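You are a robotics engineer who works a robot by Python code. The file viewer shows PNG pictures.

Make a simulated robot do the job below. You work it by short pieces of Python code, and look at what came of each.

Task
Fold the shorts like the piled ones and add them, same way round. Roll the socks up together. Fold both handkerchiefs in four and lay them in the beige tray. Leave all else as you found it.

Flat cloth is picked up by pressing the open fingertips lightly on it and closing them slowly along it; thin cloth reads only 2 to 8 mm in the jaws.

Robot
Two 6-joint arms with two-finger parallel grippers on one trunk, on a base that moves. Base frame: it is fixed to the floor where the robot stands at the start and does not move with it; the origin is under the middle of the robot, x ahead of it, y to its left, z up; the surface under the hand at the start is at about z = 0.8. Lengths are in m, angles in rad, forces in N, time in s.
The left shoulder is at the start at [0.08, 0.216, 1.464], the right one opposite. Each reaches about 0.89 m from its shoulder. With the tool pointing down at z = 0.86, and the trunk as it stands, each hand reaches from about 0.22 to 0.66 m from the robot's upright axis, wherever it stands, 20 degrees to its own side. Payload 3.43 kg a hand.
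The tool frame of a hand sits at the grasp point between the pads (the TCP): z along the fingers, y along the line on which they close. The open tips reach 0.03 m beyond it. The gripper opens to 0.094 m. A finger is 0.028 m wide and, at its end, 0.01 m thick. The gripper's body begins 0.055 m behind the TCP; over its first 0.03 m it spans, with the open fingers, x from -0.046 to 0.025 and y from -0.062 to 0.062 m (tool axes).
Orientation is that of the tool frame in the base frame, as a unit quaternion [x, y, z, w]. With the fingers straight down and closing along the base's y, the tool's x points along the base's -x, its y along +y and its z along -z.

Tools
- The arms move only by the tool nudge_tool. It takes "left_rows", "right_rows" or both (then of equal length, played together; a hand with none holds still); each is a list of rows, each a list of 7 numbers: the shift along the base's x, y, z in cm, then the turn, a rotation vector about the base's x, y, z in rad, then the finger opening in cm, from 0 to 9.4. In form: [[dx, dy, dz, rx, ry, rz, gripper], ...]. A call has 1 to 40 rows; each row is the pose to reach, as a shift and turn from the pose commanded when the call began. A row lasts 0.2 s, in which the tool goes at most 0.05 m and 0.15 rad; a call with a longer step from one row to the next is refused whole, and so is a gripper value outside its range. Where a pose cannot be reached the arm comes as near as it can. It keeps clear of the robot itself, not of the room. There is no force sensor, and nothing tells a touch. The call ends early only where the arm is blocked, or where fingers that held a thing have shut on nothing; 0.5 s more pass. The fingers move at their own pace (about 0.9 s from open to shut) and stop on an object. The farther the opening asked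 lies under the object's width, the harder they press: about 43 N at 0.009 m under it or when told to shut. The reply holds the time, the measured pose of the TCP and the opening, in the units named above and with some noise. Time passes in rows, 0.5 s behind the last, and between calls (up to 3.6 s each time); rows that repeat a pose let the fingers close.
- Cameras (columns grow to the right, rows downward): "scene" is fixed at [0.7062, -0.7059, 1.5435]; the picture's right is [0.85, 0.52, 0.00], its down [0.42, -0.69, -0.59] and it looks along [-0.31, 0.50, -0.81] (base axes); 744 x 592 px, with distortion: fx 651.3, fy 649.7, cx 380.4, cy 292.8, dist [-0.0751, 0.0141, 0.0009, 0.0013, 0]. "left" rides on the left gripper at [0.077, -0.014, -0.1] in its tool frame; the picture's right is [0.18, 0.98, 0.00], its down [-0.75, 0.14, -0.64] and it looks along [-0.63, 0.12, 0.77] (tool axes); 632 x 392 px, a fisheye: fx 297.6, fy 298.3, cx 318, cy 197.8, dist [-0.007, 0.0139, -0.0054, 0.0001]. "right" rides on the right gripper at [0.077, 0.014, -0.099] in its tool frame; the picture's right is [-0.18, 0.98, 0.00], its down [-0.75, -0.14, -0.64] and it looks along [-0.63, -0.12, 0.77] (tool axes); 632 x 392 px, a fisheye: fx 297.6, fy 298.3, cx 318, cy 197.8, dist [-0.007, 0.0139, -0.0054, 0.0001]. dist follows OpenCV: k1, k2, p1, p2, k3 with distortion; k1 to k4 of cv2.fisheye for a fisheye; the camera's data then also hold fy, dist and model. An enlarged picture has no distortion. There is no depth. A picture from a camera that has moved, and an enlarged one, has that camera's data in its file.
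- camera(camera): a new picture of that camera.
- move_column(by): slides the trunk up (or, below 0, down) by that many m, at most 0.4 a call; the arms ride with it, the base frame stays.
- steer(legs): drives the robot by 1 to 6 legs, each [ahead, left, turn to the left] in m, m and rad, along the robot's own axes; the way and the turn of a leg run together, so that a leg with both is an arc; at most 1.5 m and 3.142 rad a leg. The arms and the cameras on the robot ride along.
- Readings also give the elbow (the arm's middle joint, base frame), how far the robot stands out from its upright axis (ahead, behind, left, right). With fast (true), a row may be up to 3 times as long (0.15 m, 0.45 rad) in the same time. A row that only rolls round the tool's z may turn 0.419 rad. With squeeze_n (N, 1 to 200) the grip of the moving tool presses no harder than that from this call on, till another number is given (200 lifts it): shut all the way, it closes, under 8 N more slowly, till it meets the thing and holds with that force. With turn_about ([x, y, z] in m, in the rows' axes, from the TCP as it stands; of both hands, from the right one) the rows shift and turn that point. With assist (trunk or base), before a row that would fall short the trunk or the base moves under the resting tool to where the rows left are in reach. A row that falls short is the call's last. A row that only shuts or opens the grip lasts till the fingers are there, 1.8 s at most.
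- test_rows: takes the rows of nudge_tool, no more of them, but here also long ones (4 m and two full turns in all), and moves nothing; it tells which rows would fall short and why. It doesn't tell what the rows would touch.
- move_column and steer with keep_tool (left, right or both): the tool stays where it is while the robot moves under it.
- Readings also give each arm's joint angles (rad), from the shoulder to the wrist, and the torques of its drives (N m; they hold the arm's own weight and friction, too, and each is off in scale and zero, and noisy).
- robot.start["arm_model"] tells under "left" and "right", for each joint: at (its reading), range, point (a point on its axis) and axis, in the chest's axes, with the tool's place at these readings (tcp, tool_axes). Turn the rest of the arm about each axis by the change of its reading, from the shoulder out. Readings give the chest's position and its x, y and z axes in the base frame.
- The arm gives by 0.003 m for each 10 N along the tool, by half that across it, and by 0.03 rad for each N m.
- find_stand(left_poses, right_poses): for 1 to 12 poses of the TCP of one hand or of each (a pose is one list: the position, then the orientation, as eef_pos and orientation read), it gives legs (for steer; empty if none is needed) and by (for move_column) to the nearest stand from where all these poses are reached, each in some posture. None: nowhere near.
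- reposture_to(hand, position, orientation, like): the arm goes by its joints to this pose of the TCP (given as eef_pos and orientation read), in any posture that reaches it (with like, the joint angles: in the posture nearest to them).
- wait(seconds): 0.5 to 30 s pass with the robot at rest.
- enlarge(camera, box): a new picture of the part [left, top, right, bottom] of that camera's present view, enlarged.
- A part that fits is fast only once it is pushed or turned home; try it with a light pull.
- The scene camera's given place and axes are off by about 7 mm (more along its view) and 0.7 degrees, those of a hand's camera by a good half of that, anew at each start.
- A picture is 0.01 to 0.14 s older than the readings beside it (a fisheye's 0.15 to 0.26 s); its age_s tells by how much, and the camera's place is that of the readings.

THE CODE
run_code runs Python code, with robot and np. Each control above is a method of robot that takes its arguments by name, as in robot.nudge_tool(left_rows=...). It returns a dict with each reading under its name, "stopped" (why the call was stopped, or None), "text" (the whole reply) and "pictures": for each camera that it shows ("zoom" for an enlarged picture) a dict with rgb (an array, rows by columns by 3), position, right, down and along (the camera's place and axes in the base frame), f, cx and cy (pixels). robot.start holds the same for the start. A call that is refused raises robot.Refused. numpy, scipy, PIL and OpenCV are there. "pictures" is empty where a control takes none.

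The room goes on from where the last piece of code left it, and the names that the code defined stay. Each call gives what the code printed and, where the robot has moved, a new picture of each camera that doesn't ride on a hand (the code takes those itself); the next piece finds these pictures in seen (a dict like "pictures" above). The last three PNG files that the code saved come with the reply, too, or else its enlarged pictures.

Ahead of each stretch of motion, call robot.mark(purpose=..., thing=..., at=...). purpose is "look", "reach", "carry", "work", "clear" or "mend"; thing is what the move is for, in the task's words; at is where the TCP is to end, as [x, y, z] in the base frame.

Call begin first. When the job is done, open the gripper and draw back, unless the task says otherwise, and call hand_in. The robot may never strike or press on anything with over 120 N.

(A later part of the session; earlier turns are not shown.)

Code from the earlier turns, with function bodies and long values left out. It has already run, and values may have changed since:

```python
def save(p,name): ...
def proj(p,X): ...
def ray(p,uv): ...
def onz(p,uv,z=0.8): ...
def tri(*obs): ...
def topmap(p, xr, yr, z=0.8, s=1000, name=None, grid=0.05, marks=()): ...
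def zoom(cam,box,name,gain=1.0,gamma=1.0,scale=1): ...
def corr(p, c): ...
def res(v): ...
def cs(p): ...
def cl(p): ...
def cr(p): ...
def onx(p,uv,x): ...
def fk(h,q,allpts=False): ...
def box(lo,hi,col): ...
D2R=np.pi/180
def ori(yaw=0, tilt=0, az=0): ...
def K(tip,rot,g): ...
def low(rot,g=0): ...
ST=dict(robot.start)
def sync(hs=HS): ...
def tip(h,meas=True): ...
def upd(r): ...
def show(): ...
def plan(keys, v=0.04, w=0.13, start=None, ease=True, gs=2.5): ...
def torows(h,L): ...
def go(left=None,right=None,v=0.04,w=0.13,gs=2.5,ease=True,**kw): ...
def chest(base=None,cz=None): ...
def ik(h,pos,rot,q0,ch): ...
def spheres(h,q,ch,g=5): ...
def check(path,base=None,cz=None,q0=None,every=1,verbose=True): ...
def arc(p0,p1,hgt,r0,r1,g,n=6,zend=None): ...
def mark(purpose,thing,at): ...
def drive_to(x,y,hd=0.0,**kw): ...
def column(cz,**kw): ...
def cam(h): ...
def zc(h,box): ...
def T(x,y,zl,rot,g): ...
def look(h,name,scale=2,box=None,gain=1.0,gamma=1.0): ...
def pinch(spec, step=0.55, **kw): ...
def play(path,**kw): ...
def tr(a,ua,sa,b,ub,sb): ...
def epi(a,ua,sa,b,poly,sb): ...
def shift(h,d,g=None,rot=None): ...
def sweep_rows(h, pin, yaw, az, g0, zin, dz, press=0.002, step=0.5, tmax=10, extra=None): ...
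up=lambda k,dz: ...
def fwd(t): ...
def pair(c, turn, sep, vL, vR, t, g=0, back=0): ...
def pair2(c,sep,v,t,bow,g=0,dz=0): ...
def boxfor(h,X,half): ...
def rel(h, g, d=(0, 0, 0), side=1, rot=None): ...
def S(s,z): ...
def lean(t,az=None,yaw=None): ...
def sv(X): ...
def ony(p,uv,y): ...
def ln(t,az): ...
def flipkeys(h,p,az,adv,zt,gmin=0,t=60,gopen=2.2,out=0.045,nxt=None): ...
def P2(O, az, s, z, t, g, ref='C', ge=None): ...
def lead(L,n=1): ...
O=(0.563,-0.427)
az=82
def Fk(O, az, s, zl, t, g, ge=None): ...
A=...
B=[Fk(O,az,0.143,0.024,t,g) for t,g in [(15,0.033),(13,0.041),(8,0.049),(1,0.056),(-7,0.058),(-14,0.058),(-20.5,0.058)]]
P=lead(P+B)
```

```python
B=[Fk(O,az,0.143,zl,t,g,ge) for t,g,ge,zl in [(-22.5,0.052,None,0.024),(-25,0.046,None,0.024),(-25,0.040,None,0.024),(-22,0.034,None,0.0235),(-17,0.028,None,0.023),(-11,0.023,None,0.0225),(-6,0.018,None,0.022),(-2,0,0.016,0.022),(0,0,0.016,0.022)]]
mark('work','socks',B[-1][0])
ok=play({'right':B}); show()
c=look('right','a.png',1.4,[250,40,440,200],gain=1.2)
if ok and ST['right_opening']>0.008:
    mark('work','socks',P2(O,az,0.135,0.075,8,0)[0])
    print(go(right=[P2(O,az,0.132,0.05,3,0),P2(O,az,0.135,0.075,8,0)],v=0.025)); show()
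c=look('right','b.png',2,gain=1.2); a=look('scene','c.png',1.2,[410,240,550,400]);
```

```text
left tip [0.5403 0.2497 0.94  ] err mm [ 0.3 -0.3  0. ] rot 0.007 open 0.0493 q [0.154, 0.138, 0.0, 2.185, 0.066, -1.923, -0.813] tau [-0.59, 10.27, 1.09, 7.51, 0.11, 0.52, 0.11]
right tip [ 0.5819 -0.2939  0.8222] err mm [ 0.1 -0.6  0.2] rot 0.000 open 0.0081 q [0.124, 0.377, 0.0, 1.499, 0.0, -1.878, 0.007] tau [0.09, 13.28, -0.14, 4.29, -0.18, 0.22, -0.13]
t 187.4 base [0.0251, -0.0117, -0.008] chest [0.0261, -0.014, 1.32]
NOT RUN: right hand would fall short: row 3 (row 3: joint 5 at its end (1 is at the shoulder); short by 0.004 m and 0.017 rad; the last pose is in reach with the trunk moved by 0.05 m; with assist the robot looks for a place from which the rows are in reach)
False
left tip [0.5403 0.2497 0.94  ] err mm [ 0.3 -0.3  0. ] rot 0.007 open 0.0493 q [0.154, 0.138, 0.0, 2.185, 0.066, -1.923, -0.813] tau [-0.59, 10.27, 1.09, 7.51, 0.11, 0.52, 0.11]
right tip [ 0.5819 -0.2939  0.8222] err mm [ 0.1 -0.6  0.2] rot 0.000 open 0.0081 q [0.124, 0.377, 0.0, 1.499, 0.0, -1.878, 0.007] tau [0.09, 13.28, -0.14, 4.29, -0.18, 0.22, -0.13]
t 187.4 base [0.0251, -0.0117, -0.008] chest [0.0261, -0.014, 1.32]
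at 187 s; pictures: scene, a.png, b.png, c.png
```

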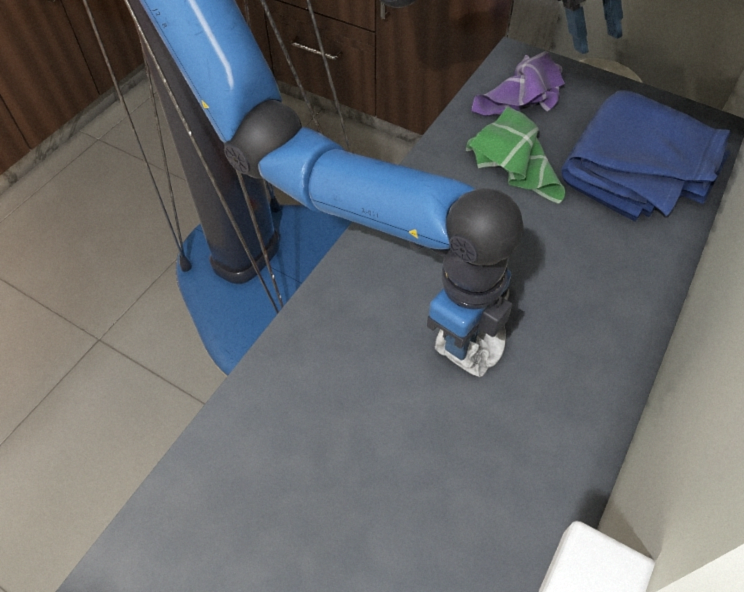

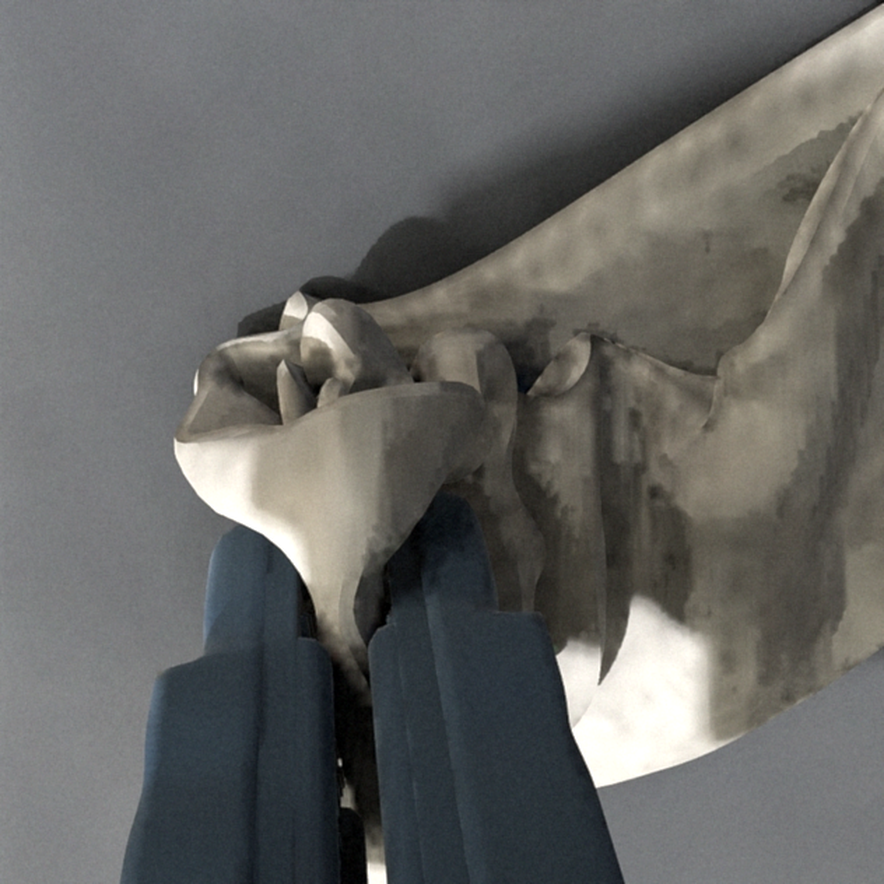

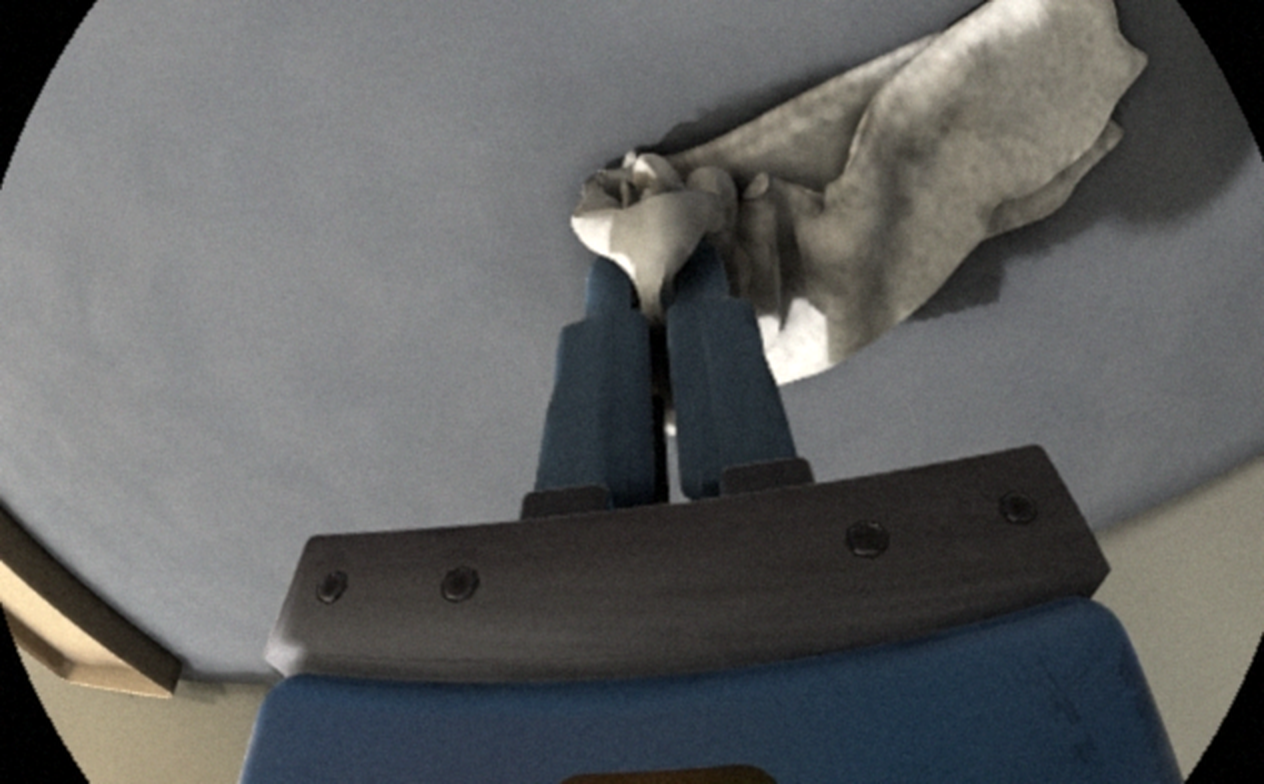

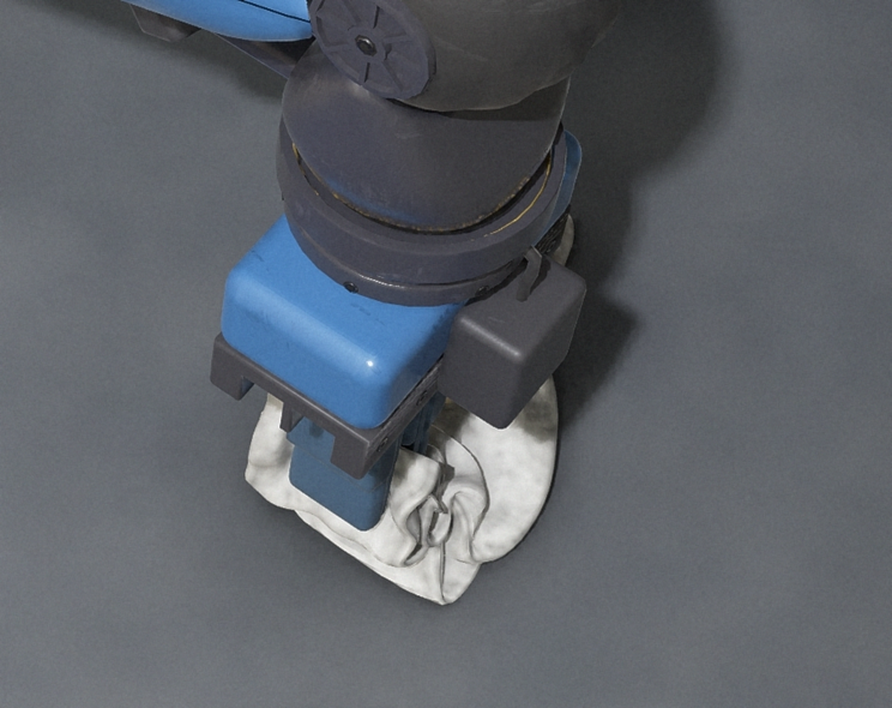

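```python
O2=(0.582,-0.2935); a2=98
A=[P2(O2,88,0.010,0.039,10,0),P2(O2,94,0.040,0.044,31,0),P2(O2,a2,0.068,0.033,52,0)]
P=plan({'right':A},v=0.02); check(P,every=3)
mark('work','socks',A[-1][0])
print(play(P)); show()
c=look('right','a.png',2,gain=1.2); a=look('scene','b.png',1.4,[420,270,540,390]); s=look('left','c.png',1.2,[30,190,170,320],gain=1.2)
```

```text
0 | r [ 0.09  0.38  1.51 -0.07 -1.89 -0.02] e0.000 wall0.180 sill0.26 tab0.105 | gap 0.352
 3 | r [-0.15  0.36  1.52 -0.46 -1.89 -0.05] e0.000 wall0.185 sill0.31 tab0.096 | gap 0.313
 6 | r [-0.37  0.35  1.34 -0.84 -1.82  0.07] e0.000 wall0.200 sill0.38 tab0.052 | gap 0.222
 7 | r [-0.40  0.36  1.28 -0.90 -1.81  0.11] e0.000 wall0.203 sill0.40 tab0.041 | gap 0.209
True
left tip [0.5403 0.2497 0.94  ] err mm [ 0.3 -0.3  0. ] rot 0.007 open 0.0493 q [0.154, 0.138, 0.0, 2.185, 0.066, -1.923, -0.813] tau [-0.72, 10.37, 0.95, 7.47, 0.13, 0.58, 0.12]
right tip [ 0.573  -0.2268  0.8327] err mm [ 0.5 -0.6 -0.3] rot 0.001 open 0.0076 q [-0.407, 0.358, 0.0, 1.281, -0.902, -1.815, 0.108] tau [0.28, 12.59, -0.17, 4.64, -1.05, -0.12, -0.25]
t 189.3 base [0.0251, -0.0117, -0.008] chest [0.0261, -0.0139, 1.32]
at 189 s; pictures: scene, a.png, b.png, c.png
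```

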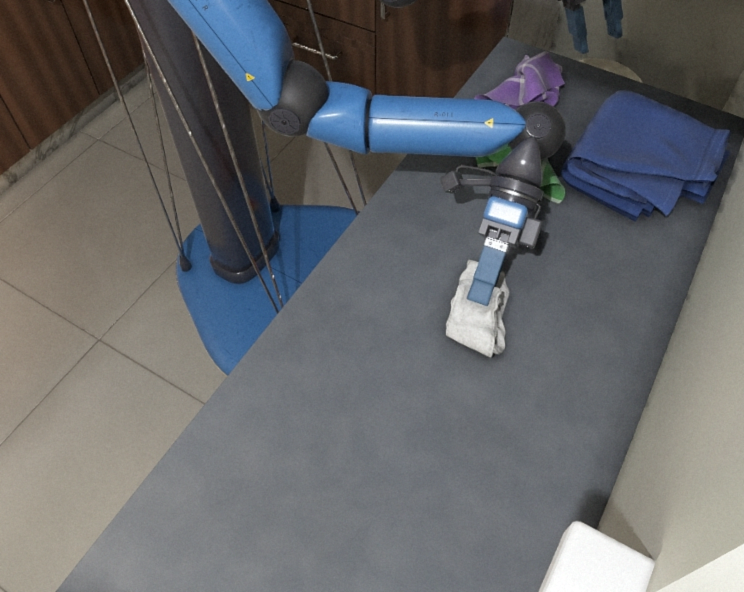

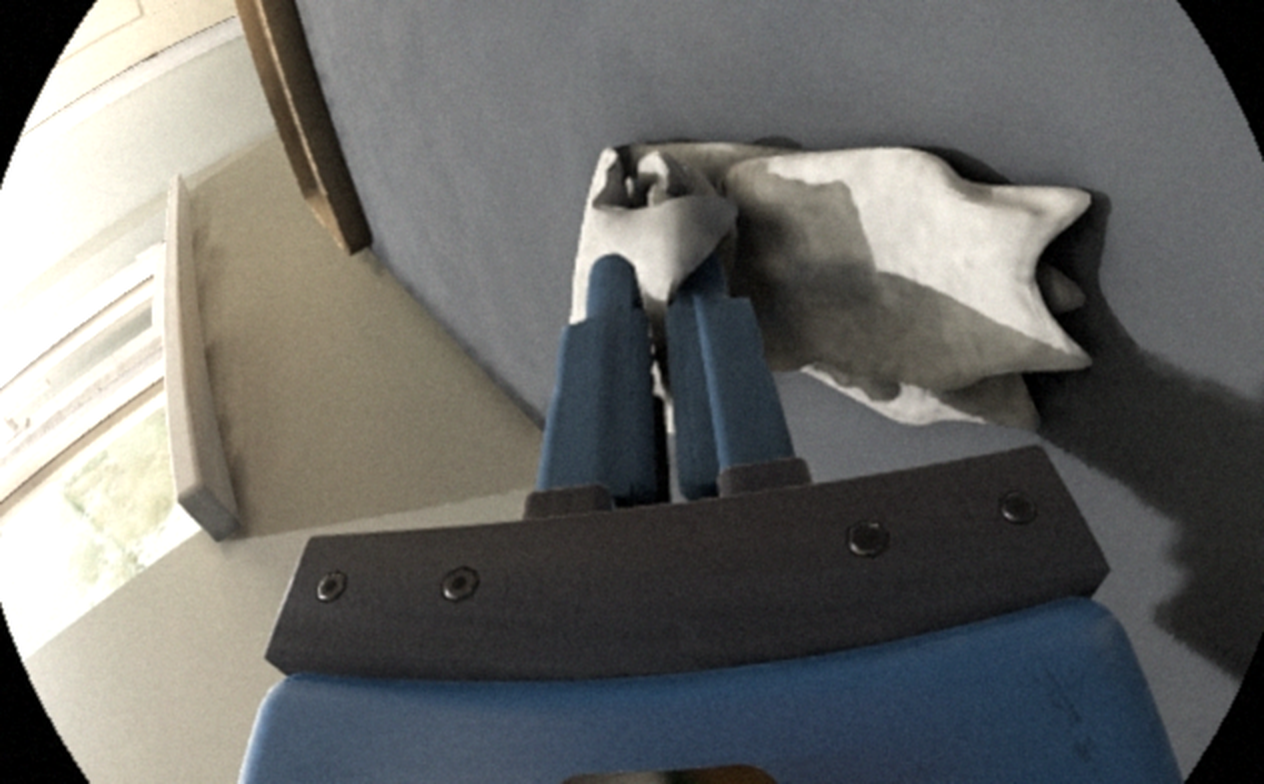

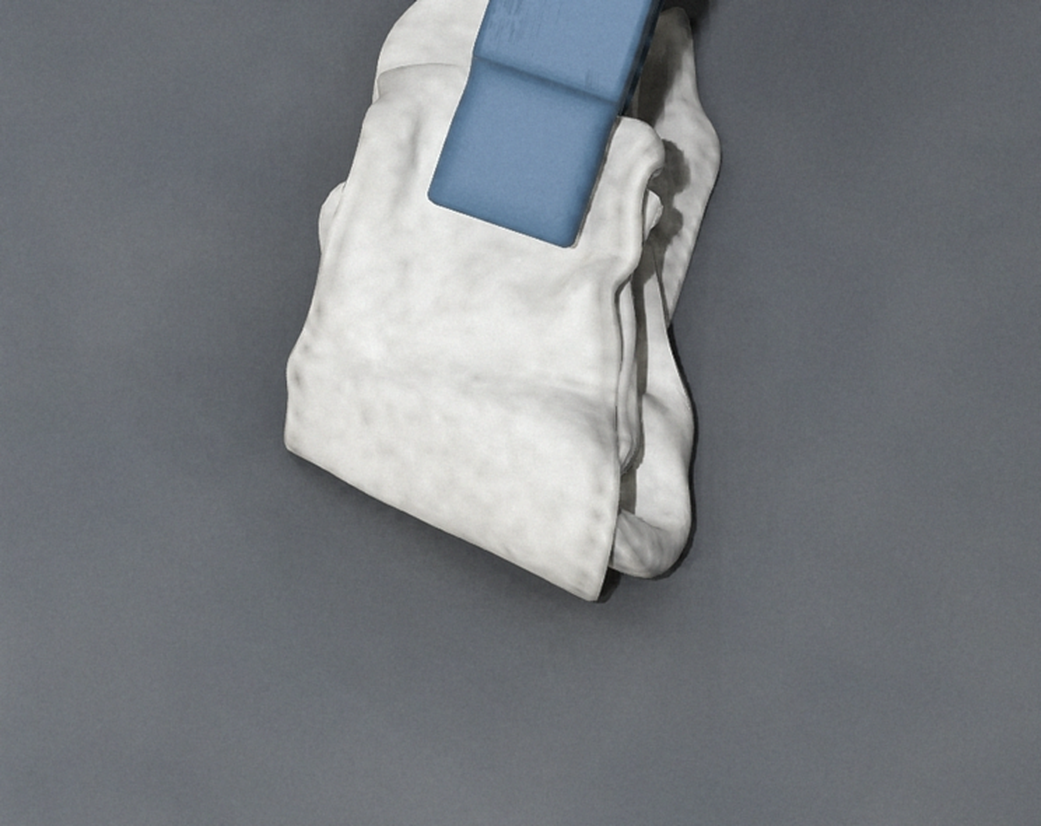

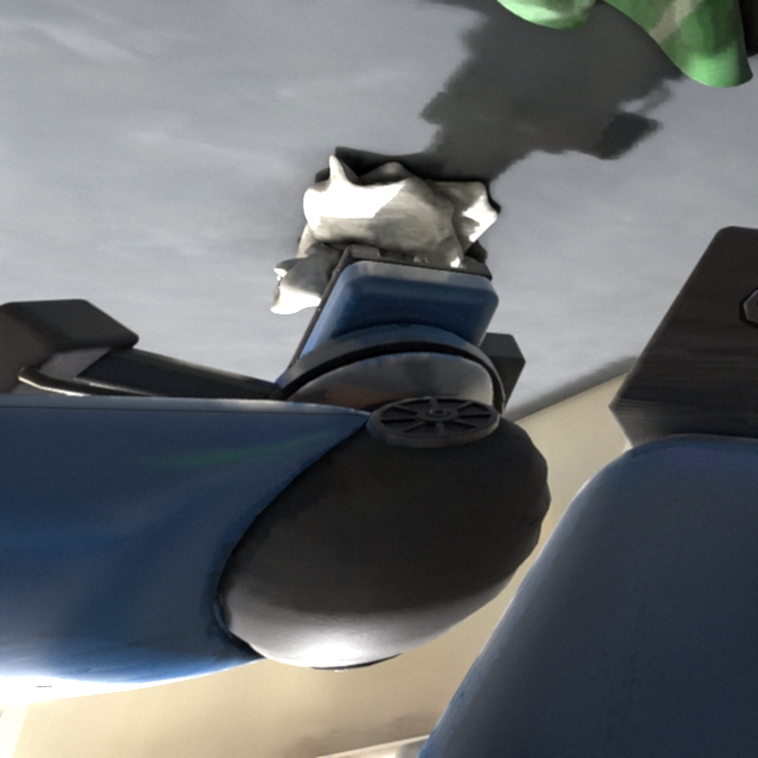

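```python
for n,uv,z in [('near hinge',(287,447),0.808),('far hinge',(597,600),0.808),('tipL',(430,200),0.843),('tipR',(570,247),0.843),('core',(630,470),0.82),('tongue',(645,125),0.845),('tongueN',(385,70),0.845)]:
    print(n,onz(a,np.array(uv)/1.4,z).round(3))
print(tip('right'))
c=look('right','a.png',1.5,[270,50,400,170],gain=1.3)
topmap(cam('right'),(0.48,0.66),(-0.32,-0.08),0.808,4000,'c.png',0.01);
```

```text
near hinge [ 0.554 -0.271  0.808]
far hinge [ 0.62  -0.271  0.808]
tipL [ 0.559 -0.228  0.843]
tipR [ 0.587 -0.224  0.843]
core [ 0.615 -0.249  0.82 ]
tongue [ 0.587 -0.192  0.845]
tongueN [ 0.538 -0.207  0.845]
[ 0.573  -0.2268  0.8327]
at 189 s; pictures: a.png, c.png
```

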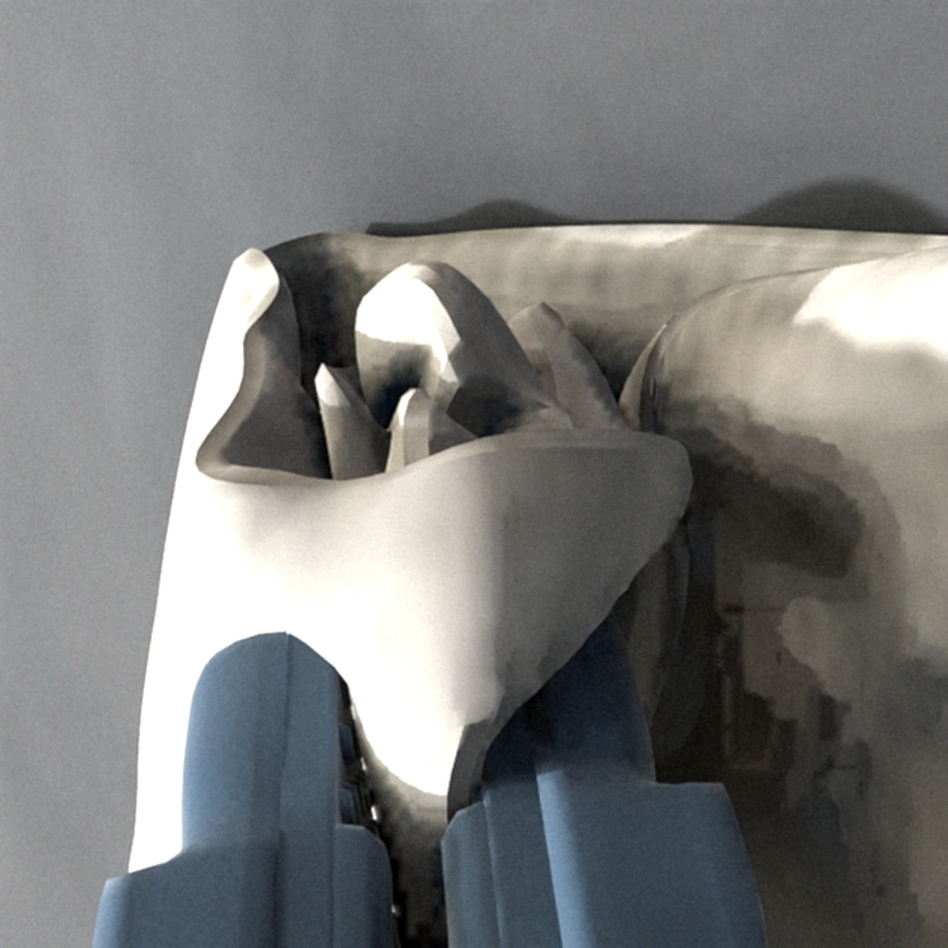

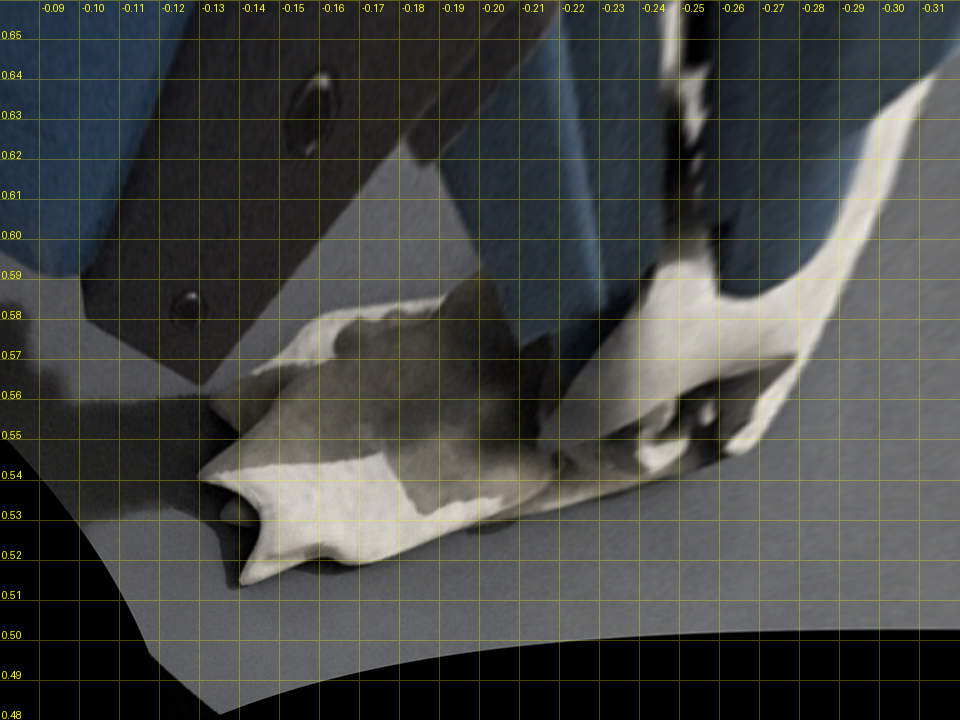

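```python
a2=100
k=P2(O2,a2,0.047,0.031,54,0); r=k[1]; e=k[0]+0.03*r.apply([0,0,1])
u3=np.array([np.cos(a2*D2R),np.sin(a2*D2R),0]); yv=-u3*np.cos(54*D2R)+np.array([0,0,np.sin(54*D2R)]); bk=-r.apply([0,0,1])
B=[k,K(e+yv*0.007,r,2.1),K(e+yv*0.007+bk*0.034,r,2.3),K((0.572,-0.232,0.876),fwd(5)*ln(28,a2),4.5),K((0.577,-0.258,0.866),fwd(4)*ln(-4,a2),6.4)]
P=plan({'right':B},v=[0.012,0.02,0.025,0.04,0.04],gs=1.0); check(P,every=4)
mark('work','socks',B[-1][0])
print(play(P)); show()
c=look('right','a.png',2,gain=1.2); a=look('scene','b.png',1.2,[420,260,540,390]); topmap(cam('right'),(0.48,0.66),(-0.32,-0.10),0.815,4500,'c.png',0.01);
```

```text
0 | r [-0.39  0.34  1.29 -0.92 -1.79  0.09] e0.000 wall0.204 sill0.39 tab0.039 | gap 0.216
 4 | r [-0.39  0.33  1.35 -0.95 -1.80  0.04] e0.000 wall0.207 sill0.37 tab0.050 | gap 0.213
 8 | r [-0.26  0.29  1.69 -0.56 -1.89 -0.11] e0.000 wall0.210 sill0.35 tab0.121 | gap 0.277
12 | r [ 0.05  0.35  1.70  0.00 -1.97 -0.23] e0.000 wall0.196 sill0.28 tab0.146 | gap 0.342
13 | r [ 0.09  0.36  1.67  0.08 -1.97 -0.24] e0.000 wall0.193 sill0.27 tab0.142 | gap 0.350
True
left tip [0.5403 0.2498 0.9399] err mm [ 0.3 -0.2 -0.1] rot 0.007 open 0.0493 q [0.154, 0.138, 0.0, 2.185, 0.066, -1.923, -0.813] tau [-0.96, 10.53, 1.14, 7.56, 0.07, 0.47, 0.06]
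right tip [ 0.5766 -0.2592  0.8665] err mm [-0.4 -1.2  0.5] rot 0.006 open 0.0648 q [0.091, 0.356, 0.0, 1.674, 0.084, -1.983, -0.243] tau [-0.24, 12.18, -0.08, 4.78, -0.01, 0.24, -0.13]
t 192.8 base [0.0251, -0.0117, -0.008] chest [0.0262, -0.0139, 1.32]
at 193 s; pictures: scene, a.png, b.png, c.png
```

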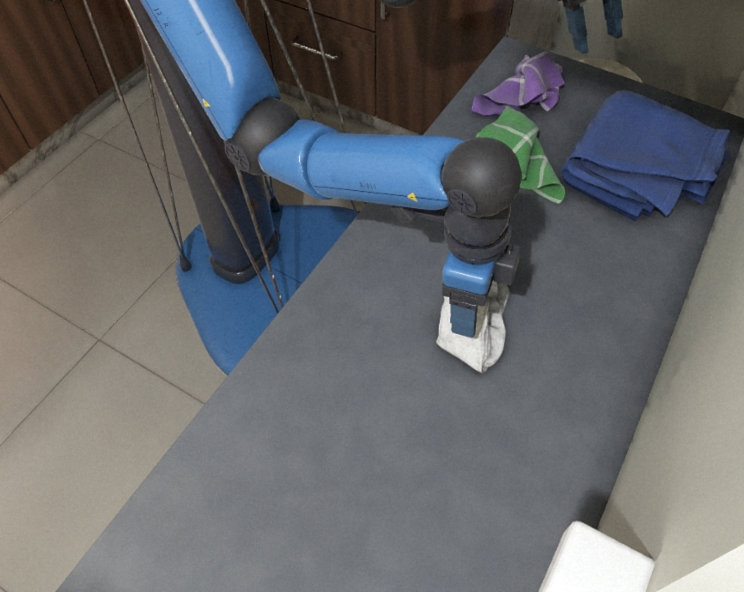

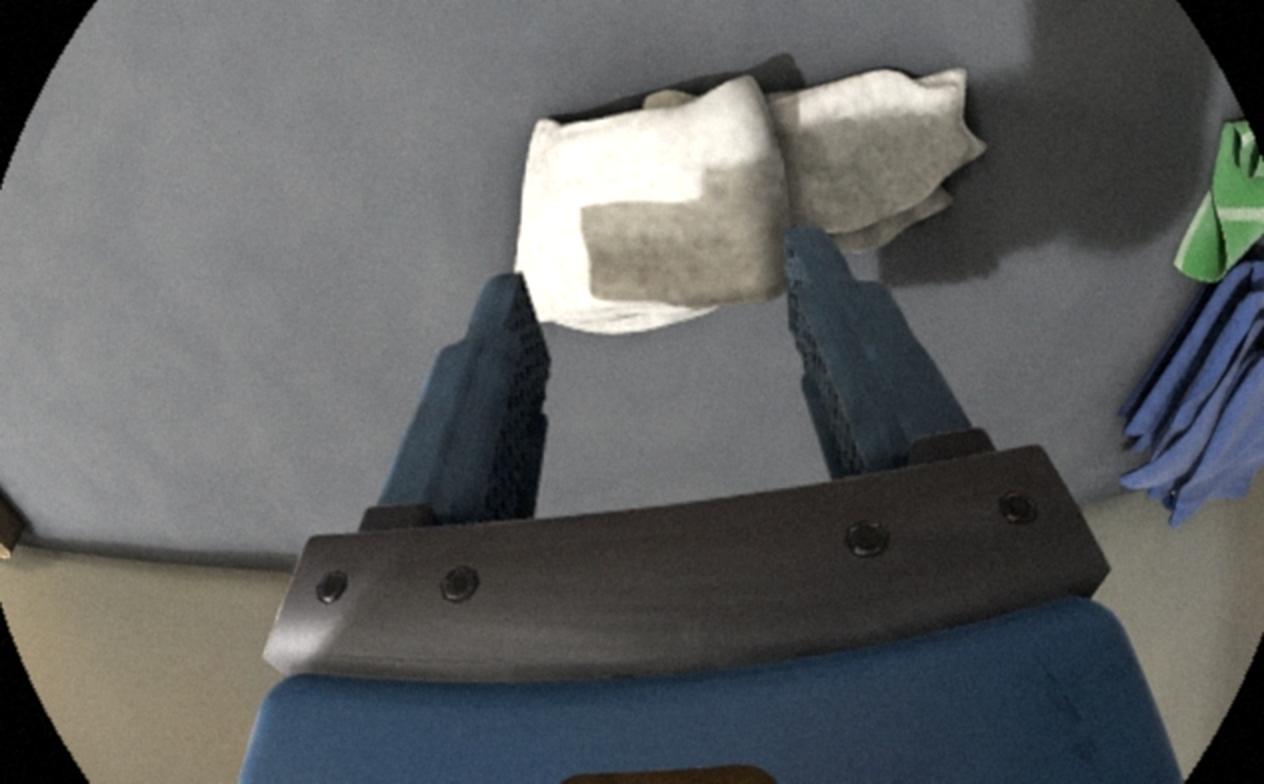

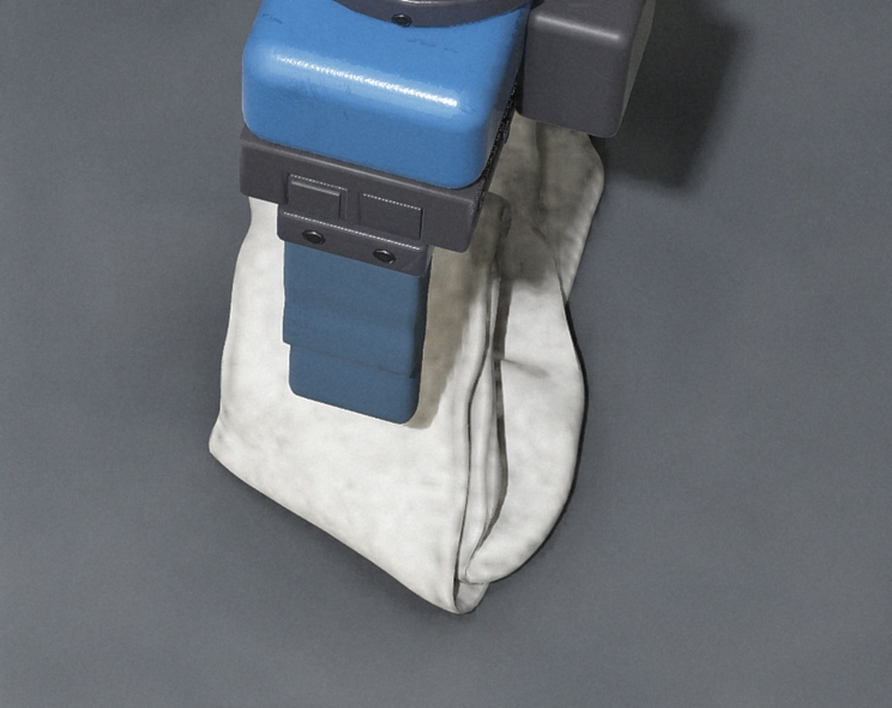

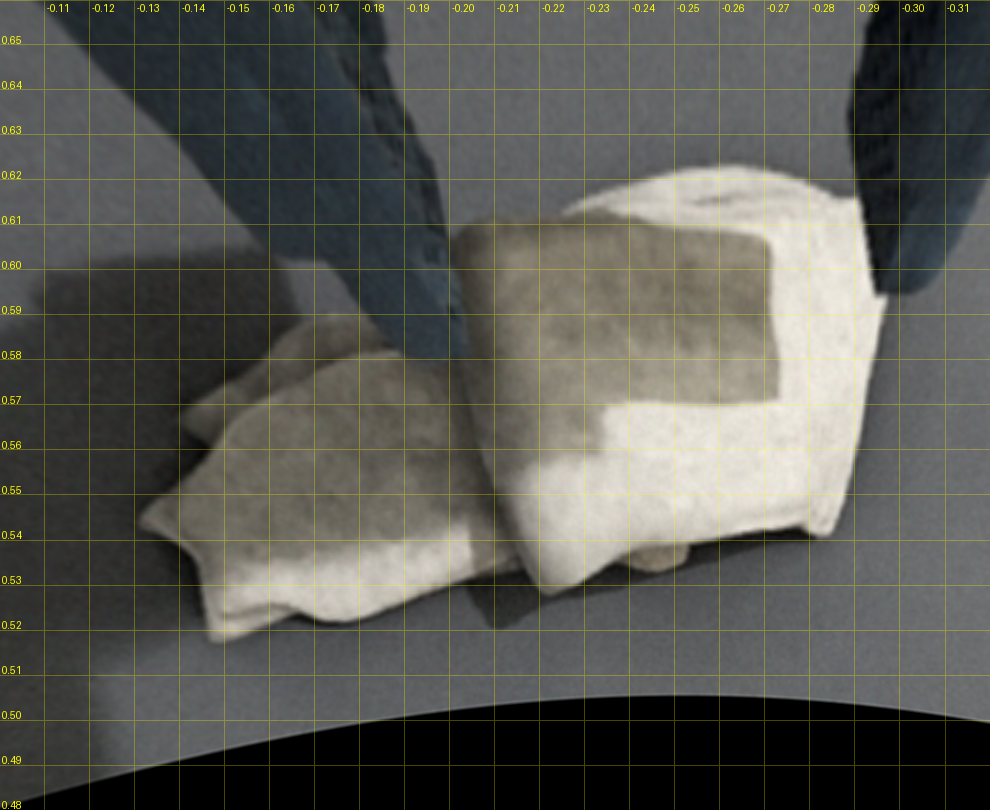

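```python
c=look('right','a.png',1.5,[245,10,505,185],gain=0.95); a=look('scene','b.png',1.3,[425,280,525,380],gamma=1.4); s=look('left','c.png',1.5,[60,205,130,275],gain=1.1)
```

```text
at 193 s; pictures: a.png, b.png, c.png
```

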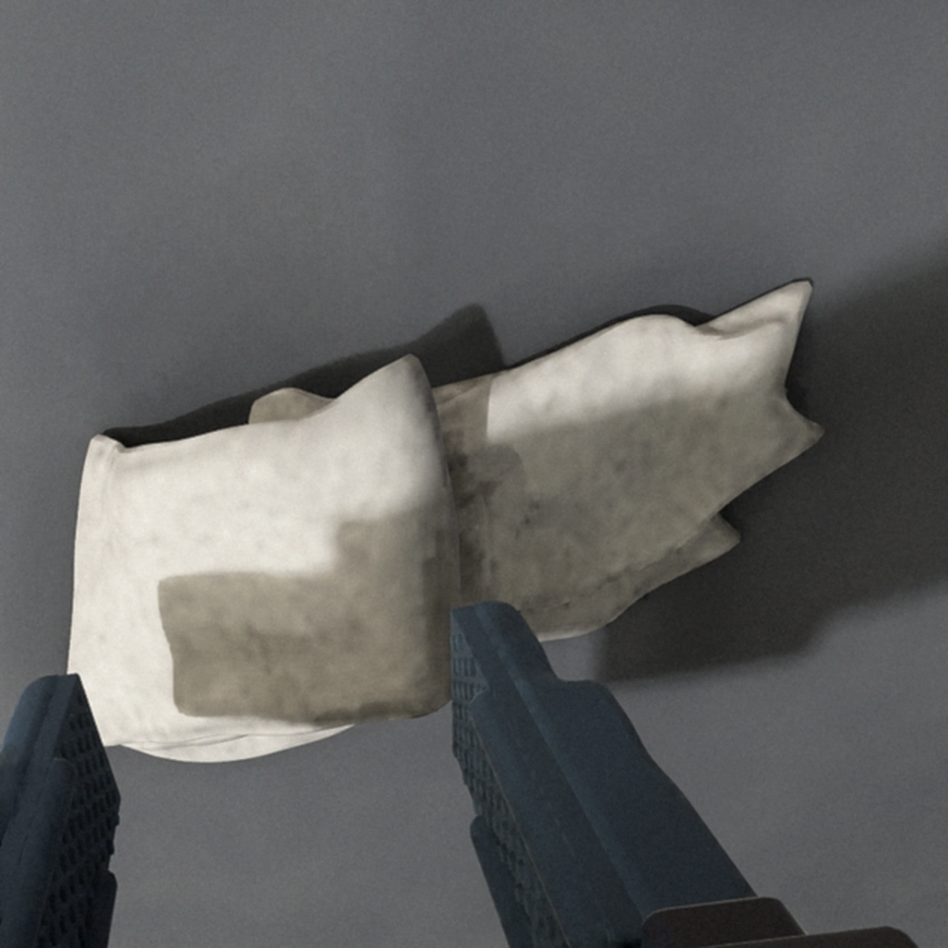

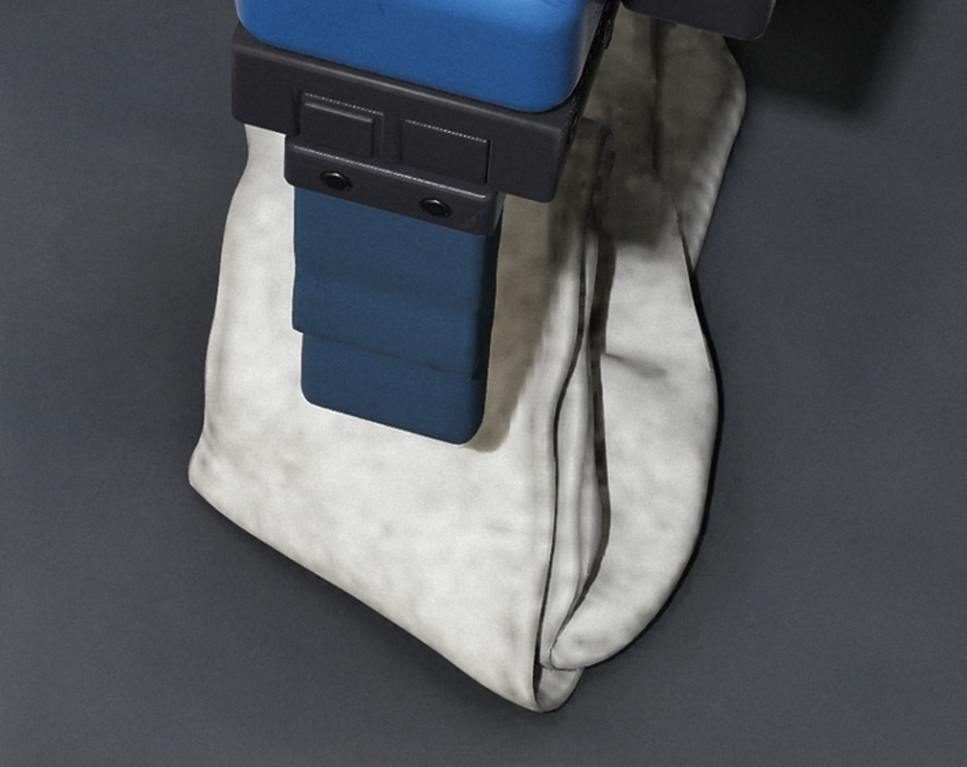

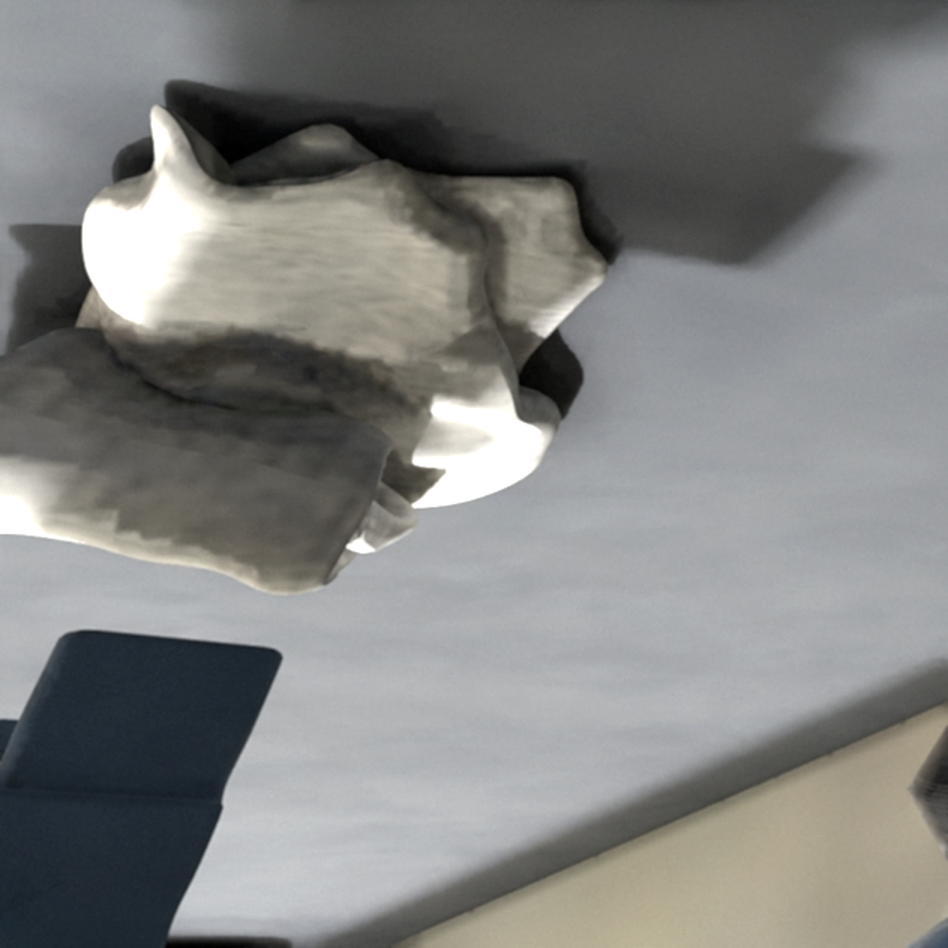

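```python
for n,uv,z in [('near front',(410,355),0.826),('far front',(450,705),0.832),('near hinge',(95,440),0.807),('toe1',(808,283),0.803),('toe2',(822,432),0.806),('toe3',(738,537),0.803)]:
    print(n,onz(c,np.array(uv)/1.5,z).round(3))
O3=(0.577,-0.294); a3=94
k0=Fk(O3,a3,0.055,0.021,-15,0.070)
B=[Fk(O3,a3,0.055,zl,t,g,ge) for t,g,ge,zl in [(-16.5,0.064,None,0.021),(-18,0.057,None,0.021),(-19.5,0.050,None,0.021),(-21,0.043,None,0.021),(-21.5,0.037,None,0.0205),(-19,0.031,None,0.020),(-14,0.025,None,0.019),(-9,0.019,None,0.018),(-4,0,0.014,0.018),(0,0,0.014,0.018)]]
mark('reach','socks',k0[0])
ok=go(right=[up(k0,0.025),k0],v=[0.035,0.02])
c=look('right','a.png',1.5,gain=1.1); show()
mark('work','socks',B[-1][0])
ok=ok and play({'right':B}); show()
c=look('right','b.png',1.4,[250,40,440,200],gain=1.2); a=look('scene','c.png',1.2,[420,270,540,390]);
```

```text
near front [ 0.526 -0.225  0.826]
far front [ 0.597 -0.206  0.832]
near hinge [ 0.544 -0.284  0.807]
toe1 [ 0.52  -0.139  0.803]
toe2 [ 0.547 -0.124  0.806]
toe3 [ 0.571 -0.131  0.803]
left tip [0.5402 0.2498 0.94  ] err mm [ 0.2 -0.2  0. ] rot 0.007 open 0.0493 q [0.154, 0.138, 0.0, 2.185, 0.066, -1.923, -0.813] tau [-0.9, 10.51, 1.0, 7.48, 0.09, 0.53, 0.12]
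right tip [ 0.5754 -0.2736  0.812 ] err mm [-0.1 -0.8  0.1] rot 0.003 open 0.0699 q [0.208, 0.38, 0.0, 1.436, 0.265, -1.88, -0.213] tau [-0.21, 12.34, -0.18, 4.65, 0.13, 0.03, -0.16]
t 194.0 base [0.0251, -0.0117, -0.008] chest [0.0259, -0.0138, 1.32]
left tip [0.5401 0.2499 0.94  ] err mm [ 0.1 -0.1  0. ] rot 0.007 open 0.0493 q [0.154, 0.138, 0.0, 2.185, 0.066, -1.923, -0.813] tau [-0.91, 10.31, 1.45, 7.68, 0.1, 0.52, 0.09]
right tip [ 0.5735 -0.2464  0.8187] err mm [-0.2 -0.3  0.7] rot 0.003 open 0.0089 q [0.028, 0.34, 0.0, 1.545, 0.002, -1.883, -0.105] tau [-0.17, 11.47, -0.17, 4.68, -0.01, 0.15, -0.11]
t 196.4 base [0.0251, -0.0117, -0.008] chest [0.0258, -0.0137, 1.32]
at 197 s; pictures: scene, a.png, b.png, c.png
```

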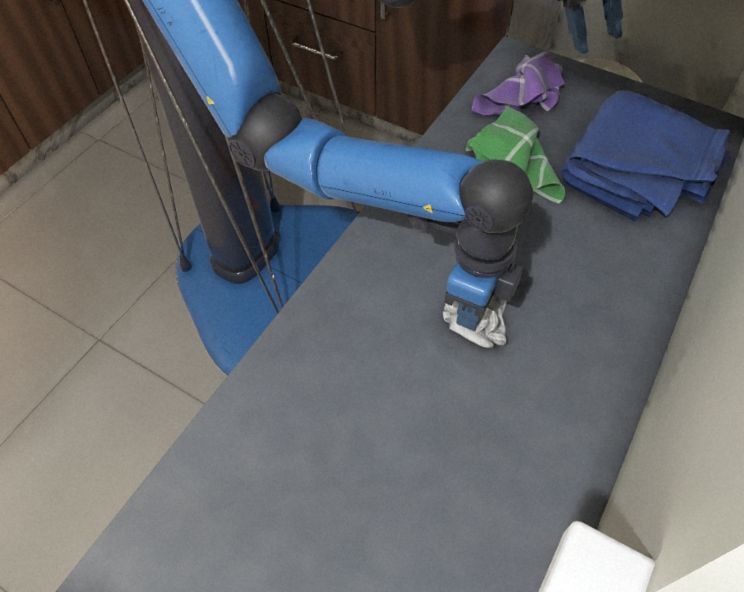

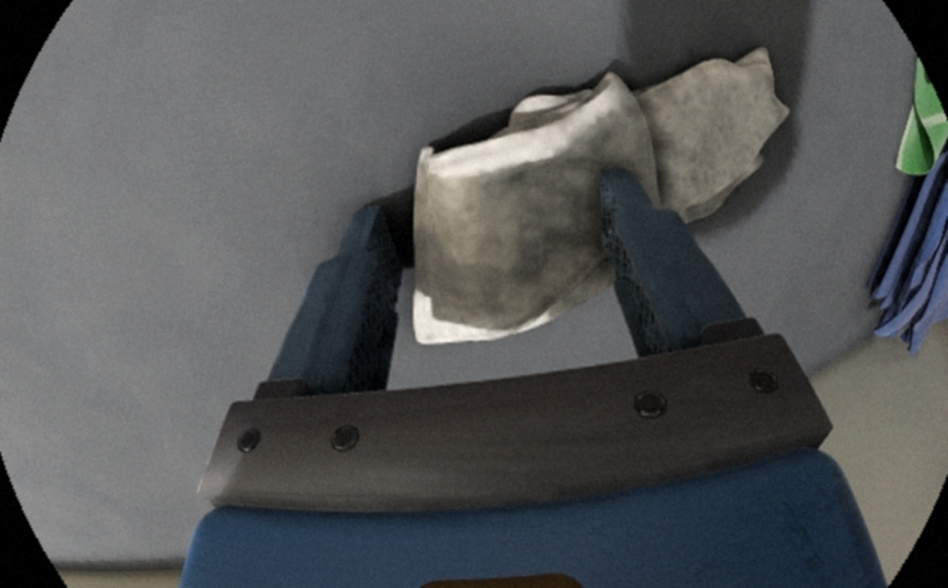

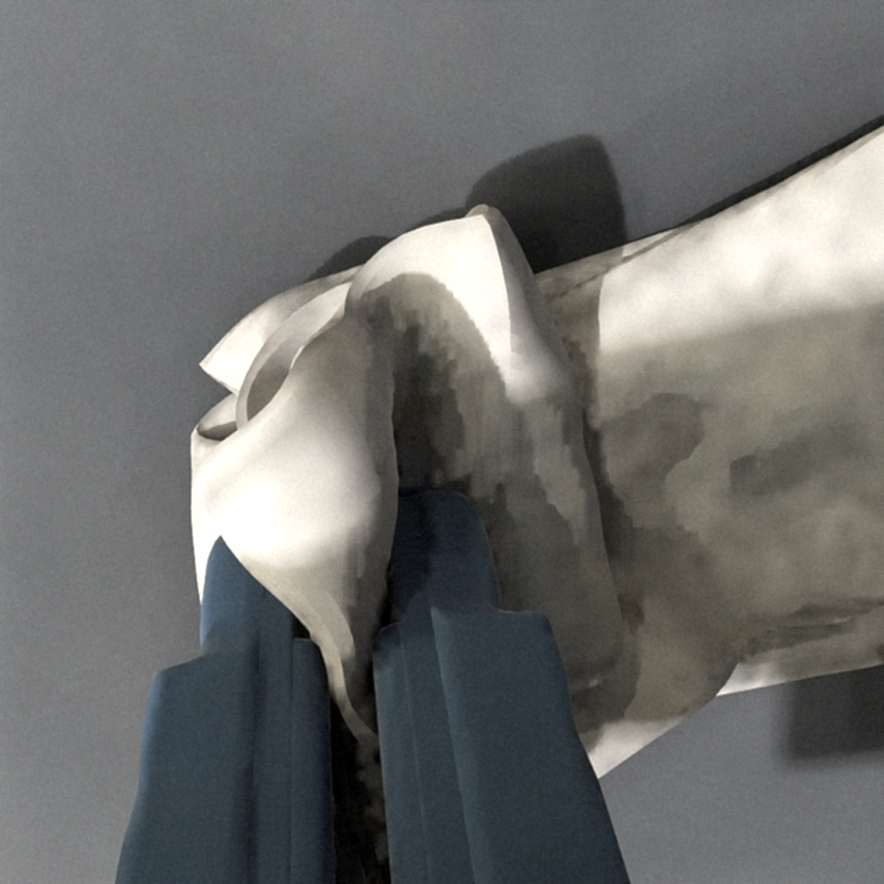

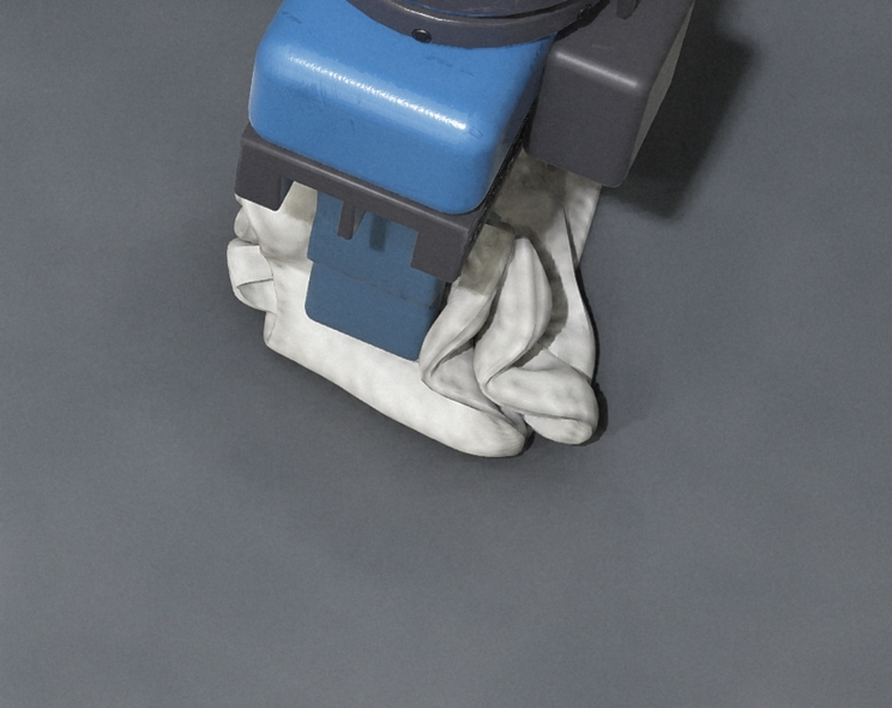

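```python
O4=(0.5735,-0.2464); a4=105
A=[P2(O4,98,0.006,0.038,8,0),P2(O4,102,0.036,0.045,32,0),P2(O4,a4,0.062,0.030,56,0)]
P=plan({'right':A},v=0.02); check(P,every=3)
mark('work','socks',A[-1][0])
print(play(P)); show()
c=look('right','a.png',1.5,[260,30,460,200],gain=1.1); a=look('scene','b.png',1.3,[420,240,540,360],gamma=1.3); s=look('left','c.png',1.2,[30,190,170,320],gain=1.2)
```

```text
0 | r [-0.00  0.34  1.57 -0.06 -1.91 -0.13] e0.000 wall0.191 sill0.30 tab0.105 | gap 0.334
 3 | r [-0.23  0.31  1.60 -0.44 -1.89 -0.11] e0.000 wall0.204 sill0.35 tab0.098 | gap 0.287
 6 | r [-0.44  0.30  1.45 -0.80 -1.83  0.01] e0.000 wall0.222 sill0.42 tab0.061 | gap 0.192
 8 | r [-0.52  0.31  1.30 -0.97 -1.80  0.11] e0.000 wall0.231 sill0.44 tab0.030 | gap 0.163
True
left tip [0.5403 0.2498 0.94  ] err mm [ 0.3 -0.2  0. ] rot 0.007 open 0.0493 q [0.154, 0.138, 0.0, 2.185, 0.066, -1.923, -0.813] tau [-0.67, 10.37, 0.95, 7.8, 0.14, 0.55, 0.11]
right tip [ 0.5575 -0.1866  0.831 ] err mm [ 0.  -0.1  1. ] rot 0.008 open 0.0085 q [-0.532, 0.307, 0.0, 1.306, -0.974, -1.805, 0.113] tau [-0.11, 11.4, -0.11, 4.47, -1.21, 0.03, -0.25]
t 199.7 base [0.0251, -0.0117, -0.008] chest [0.0261, -0.0139, 1.32]
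at 200 s; pictures: scene, a.png, b.png, c.png
```

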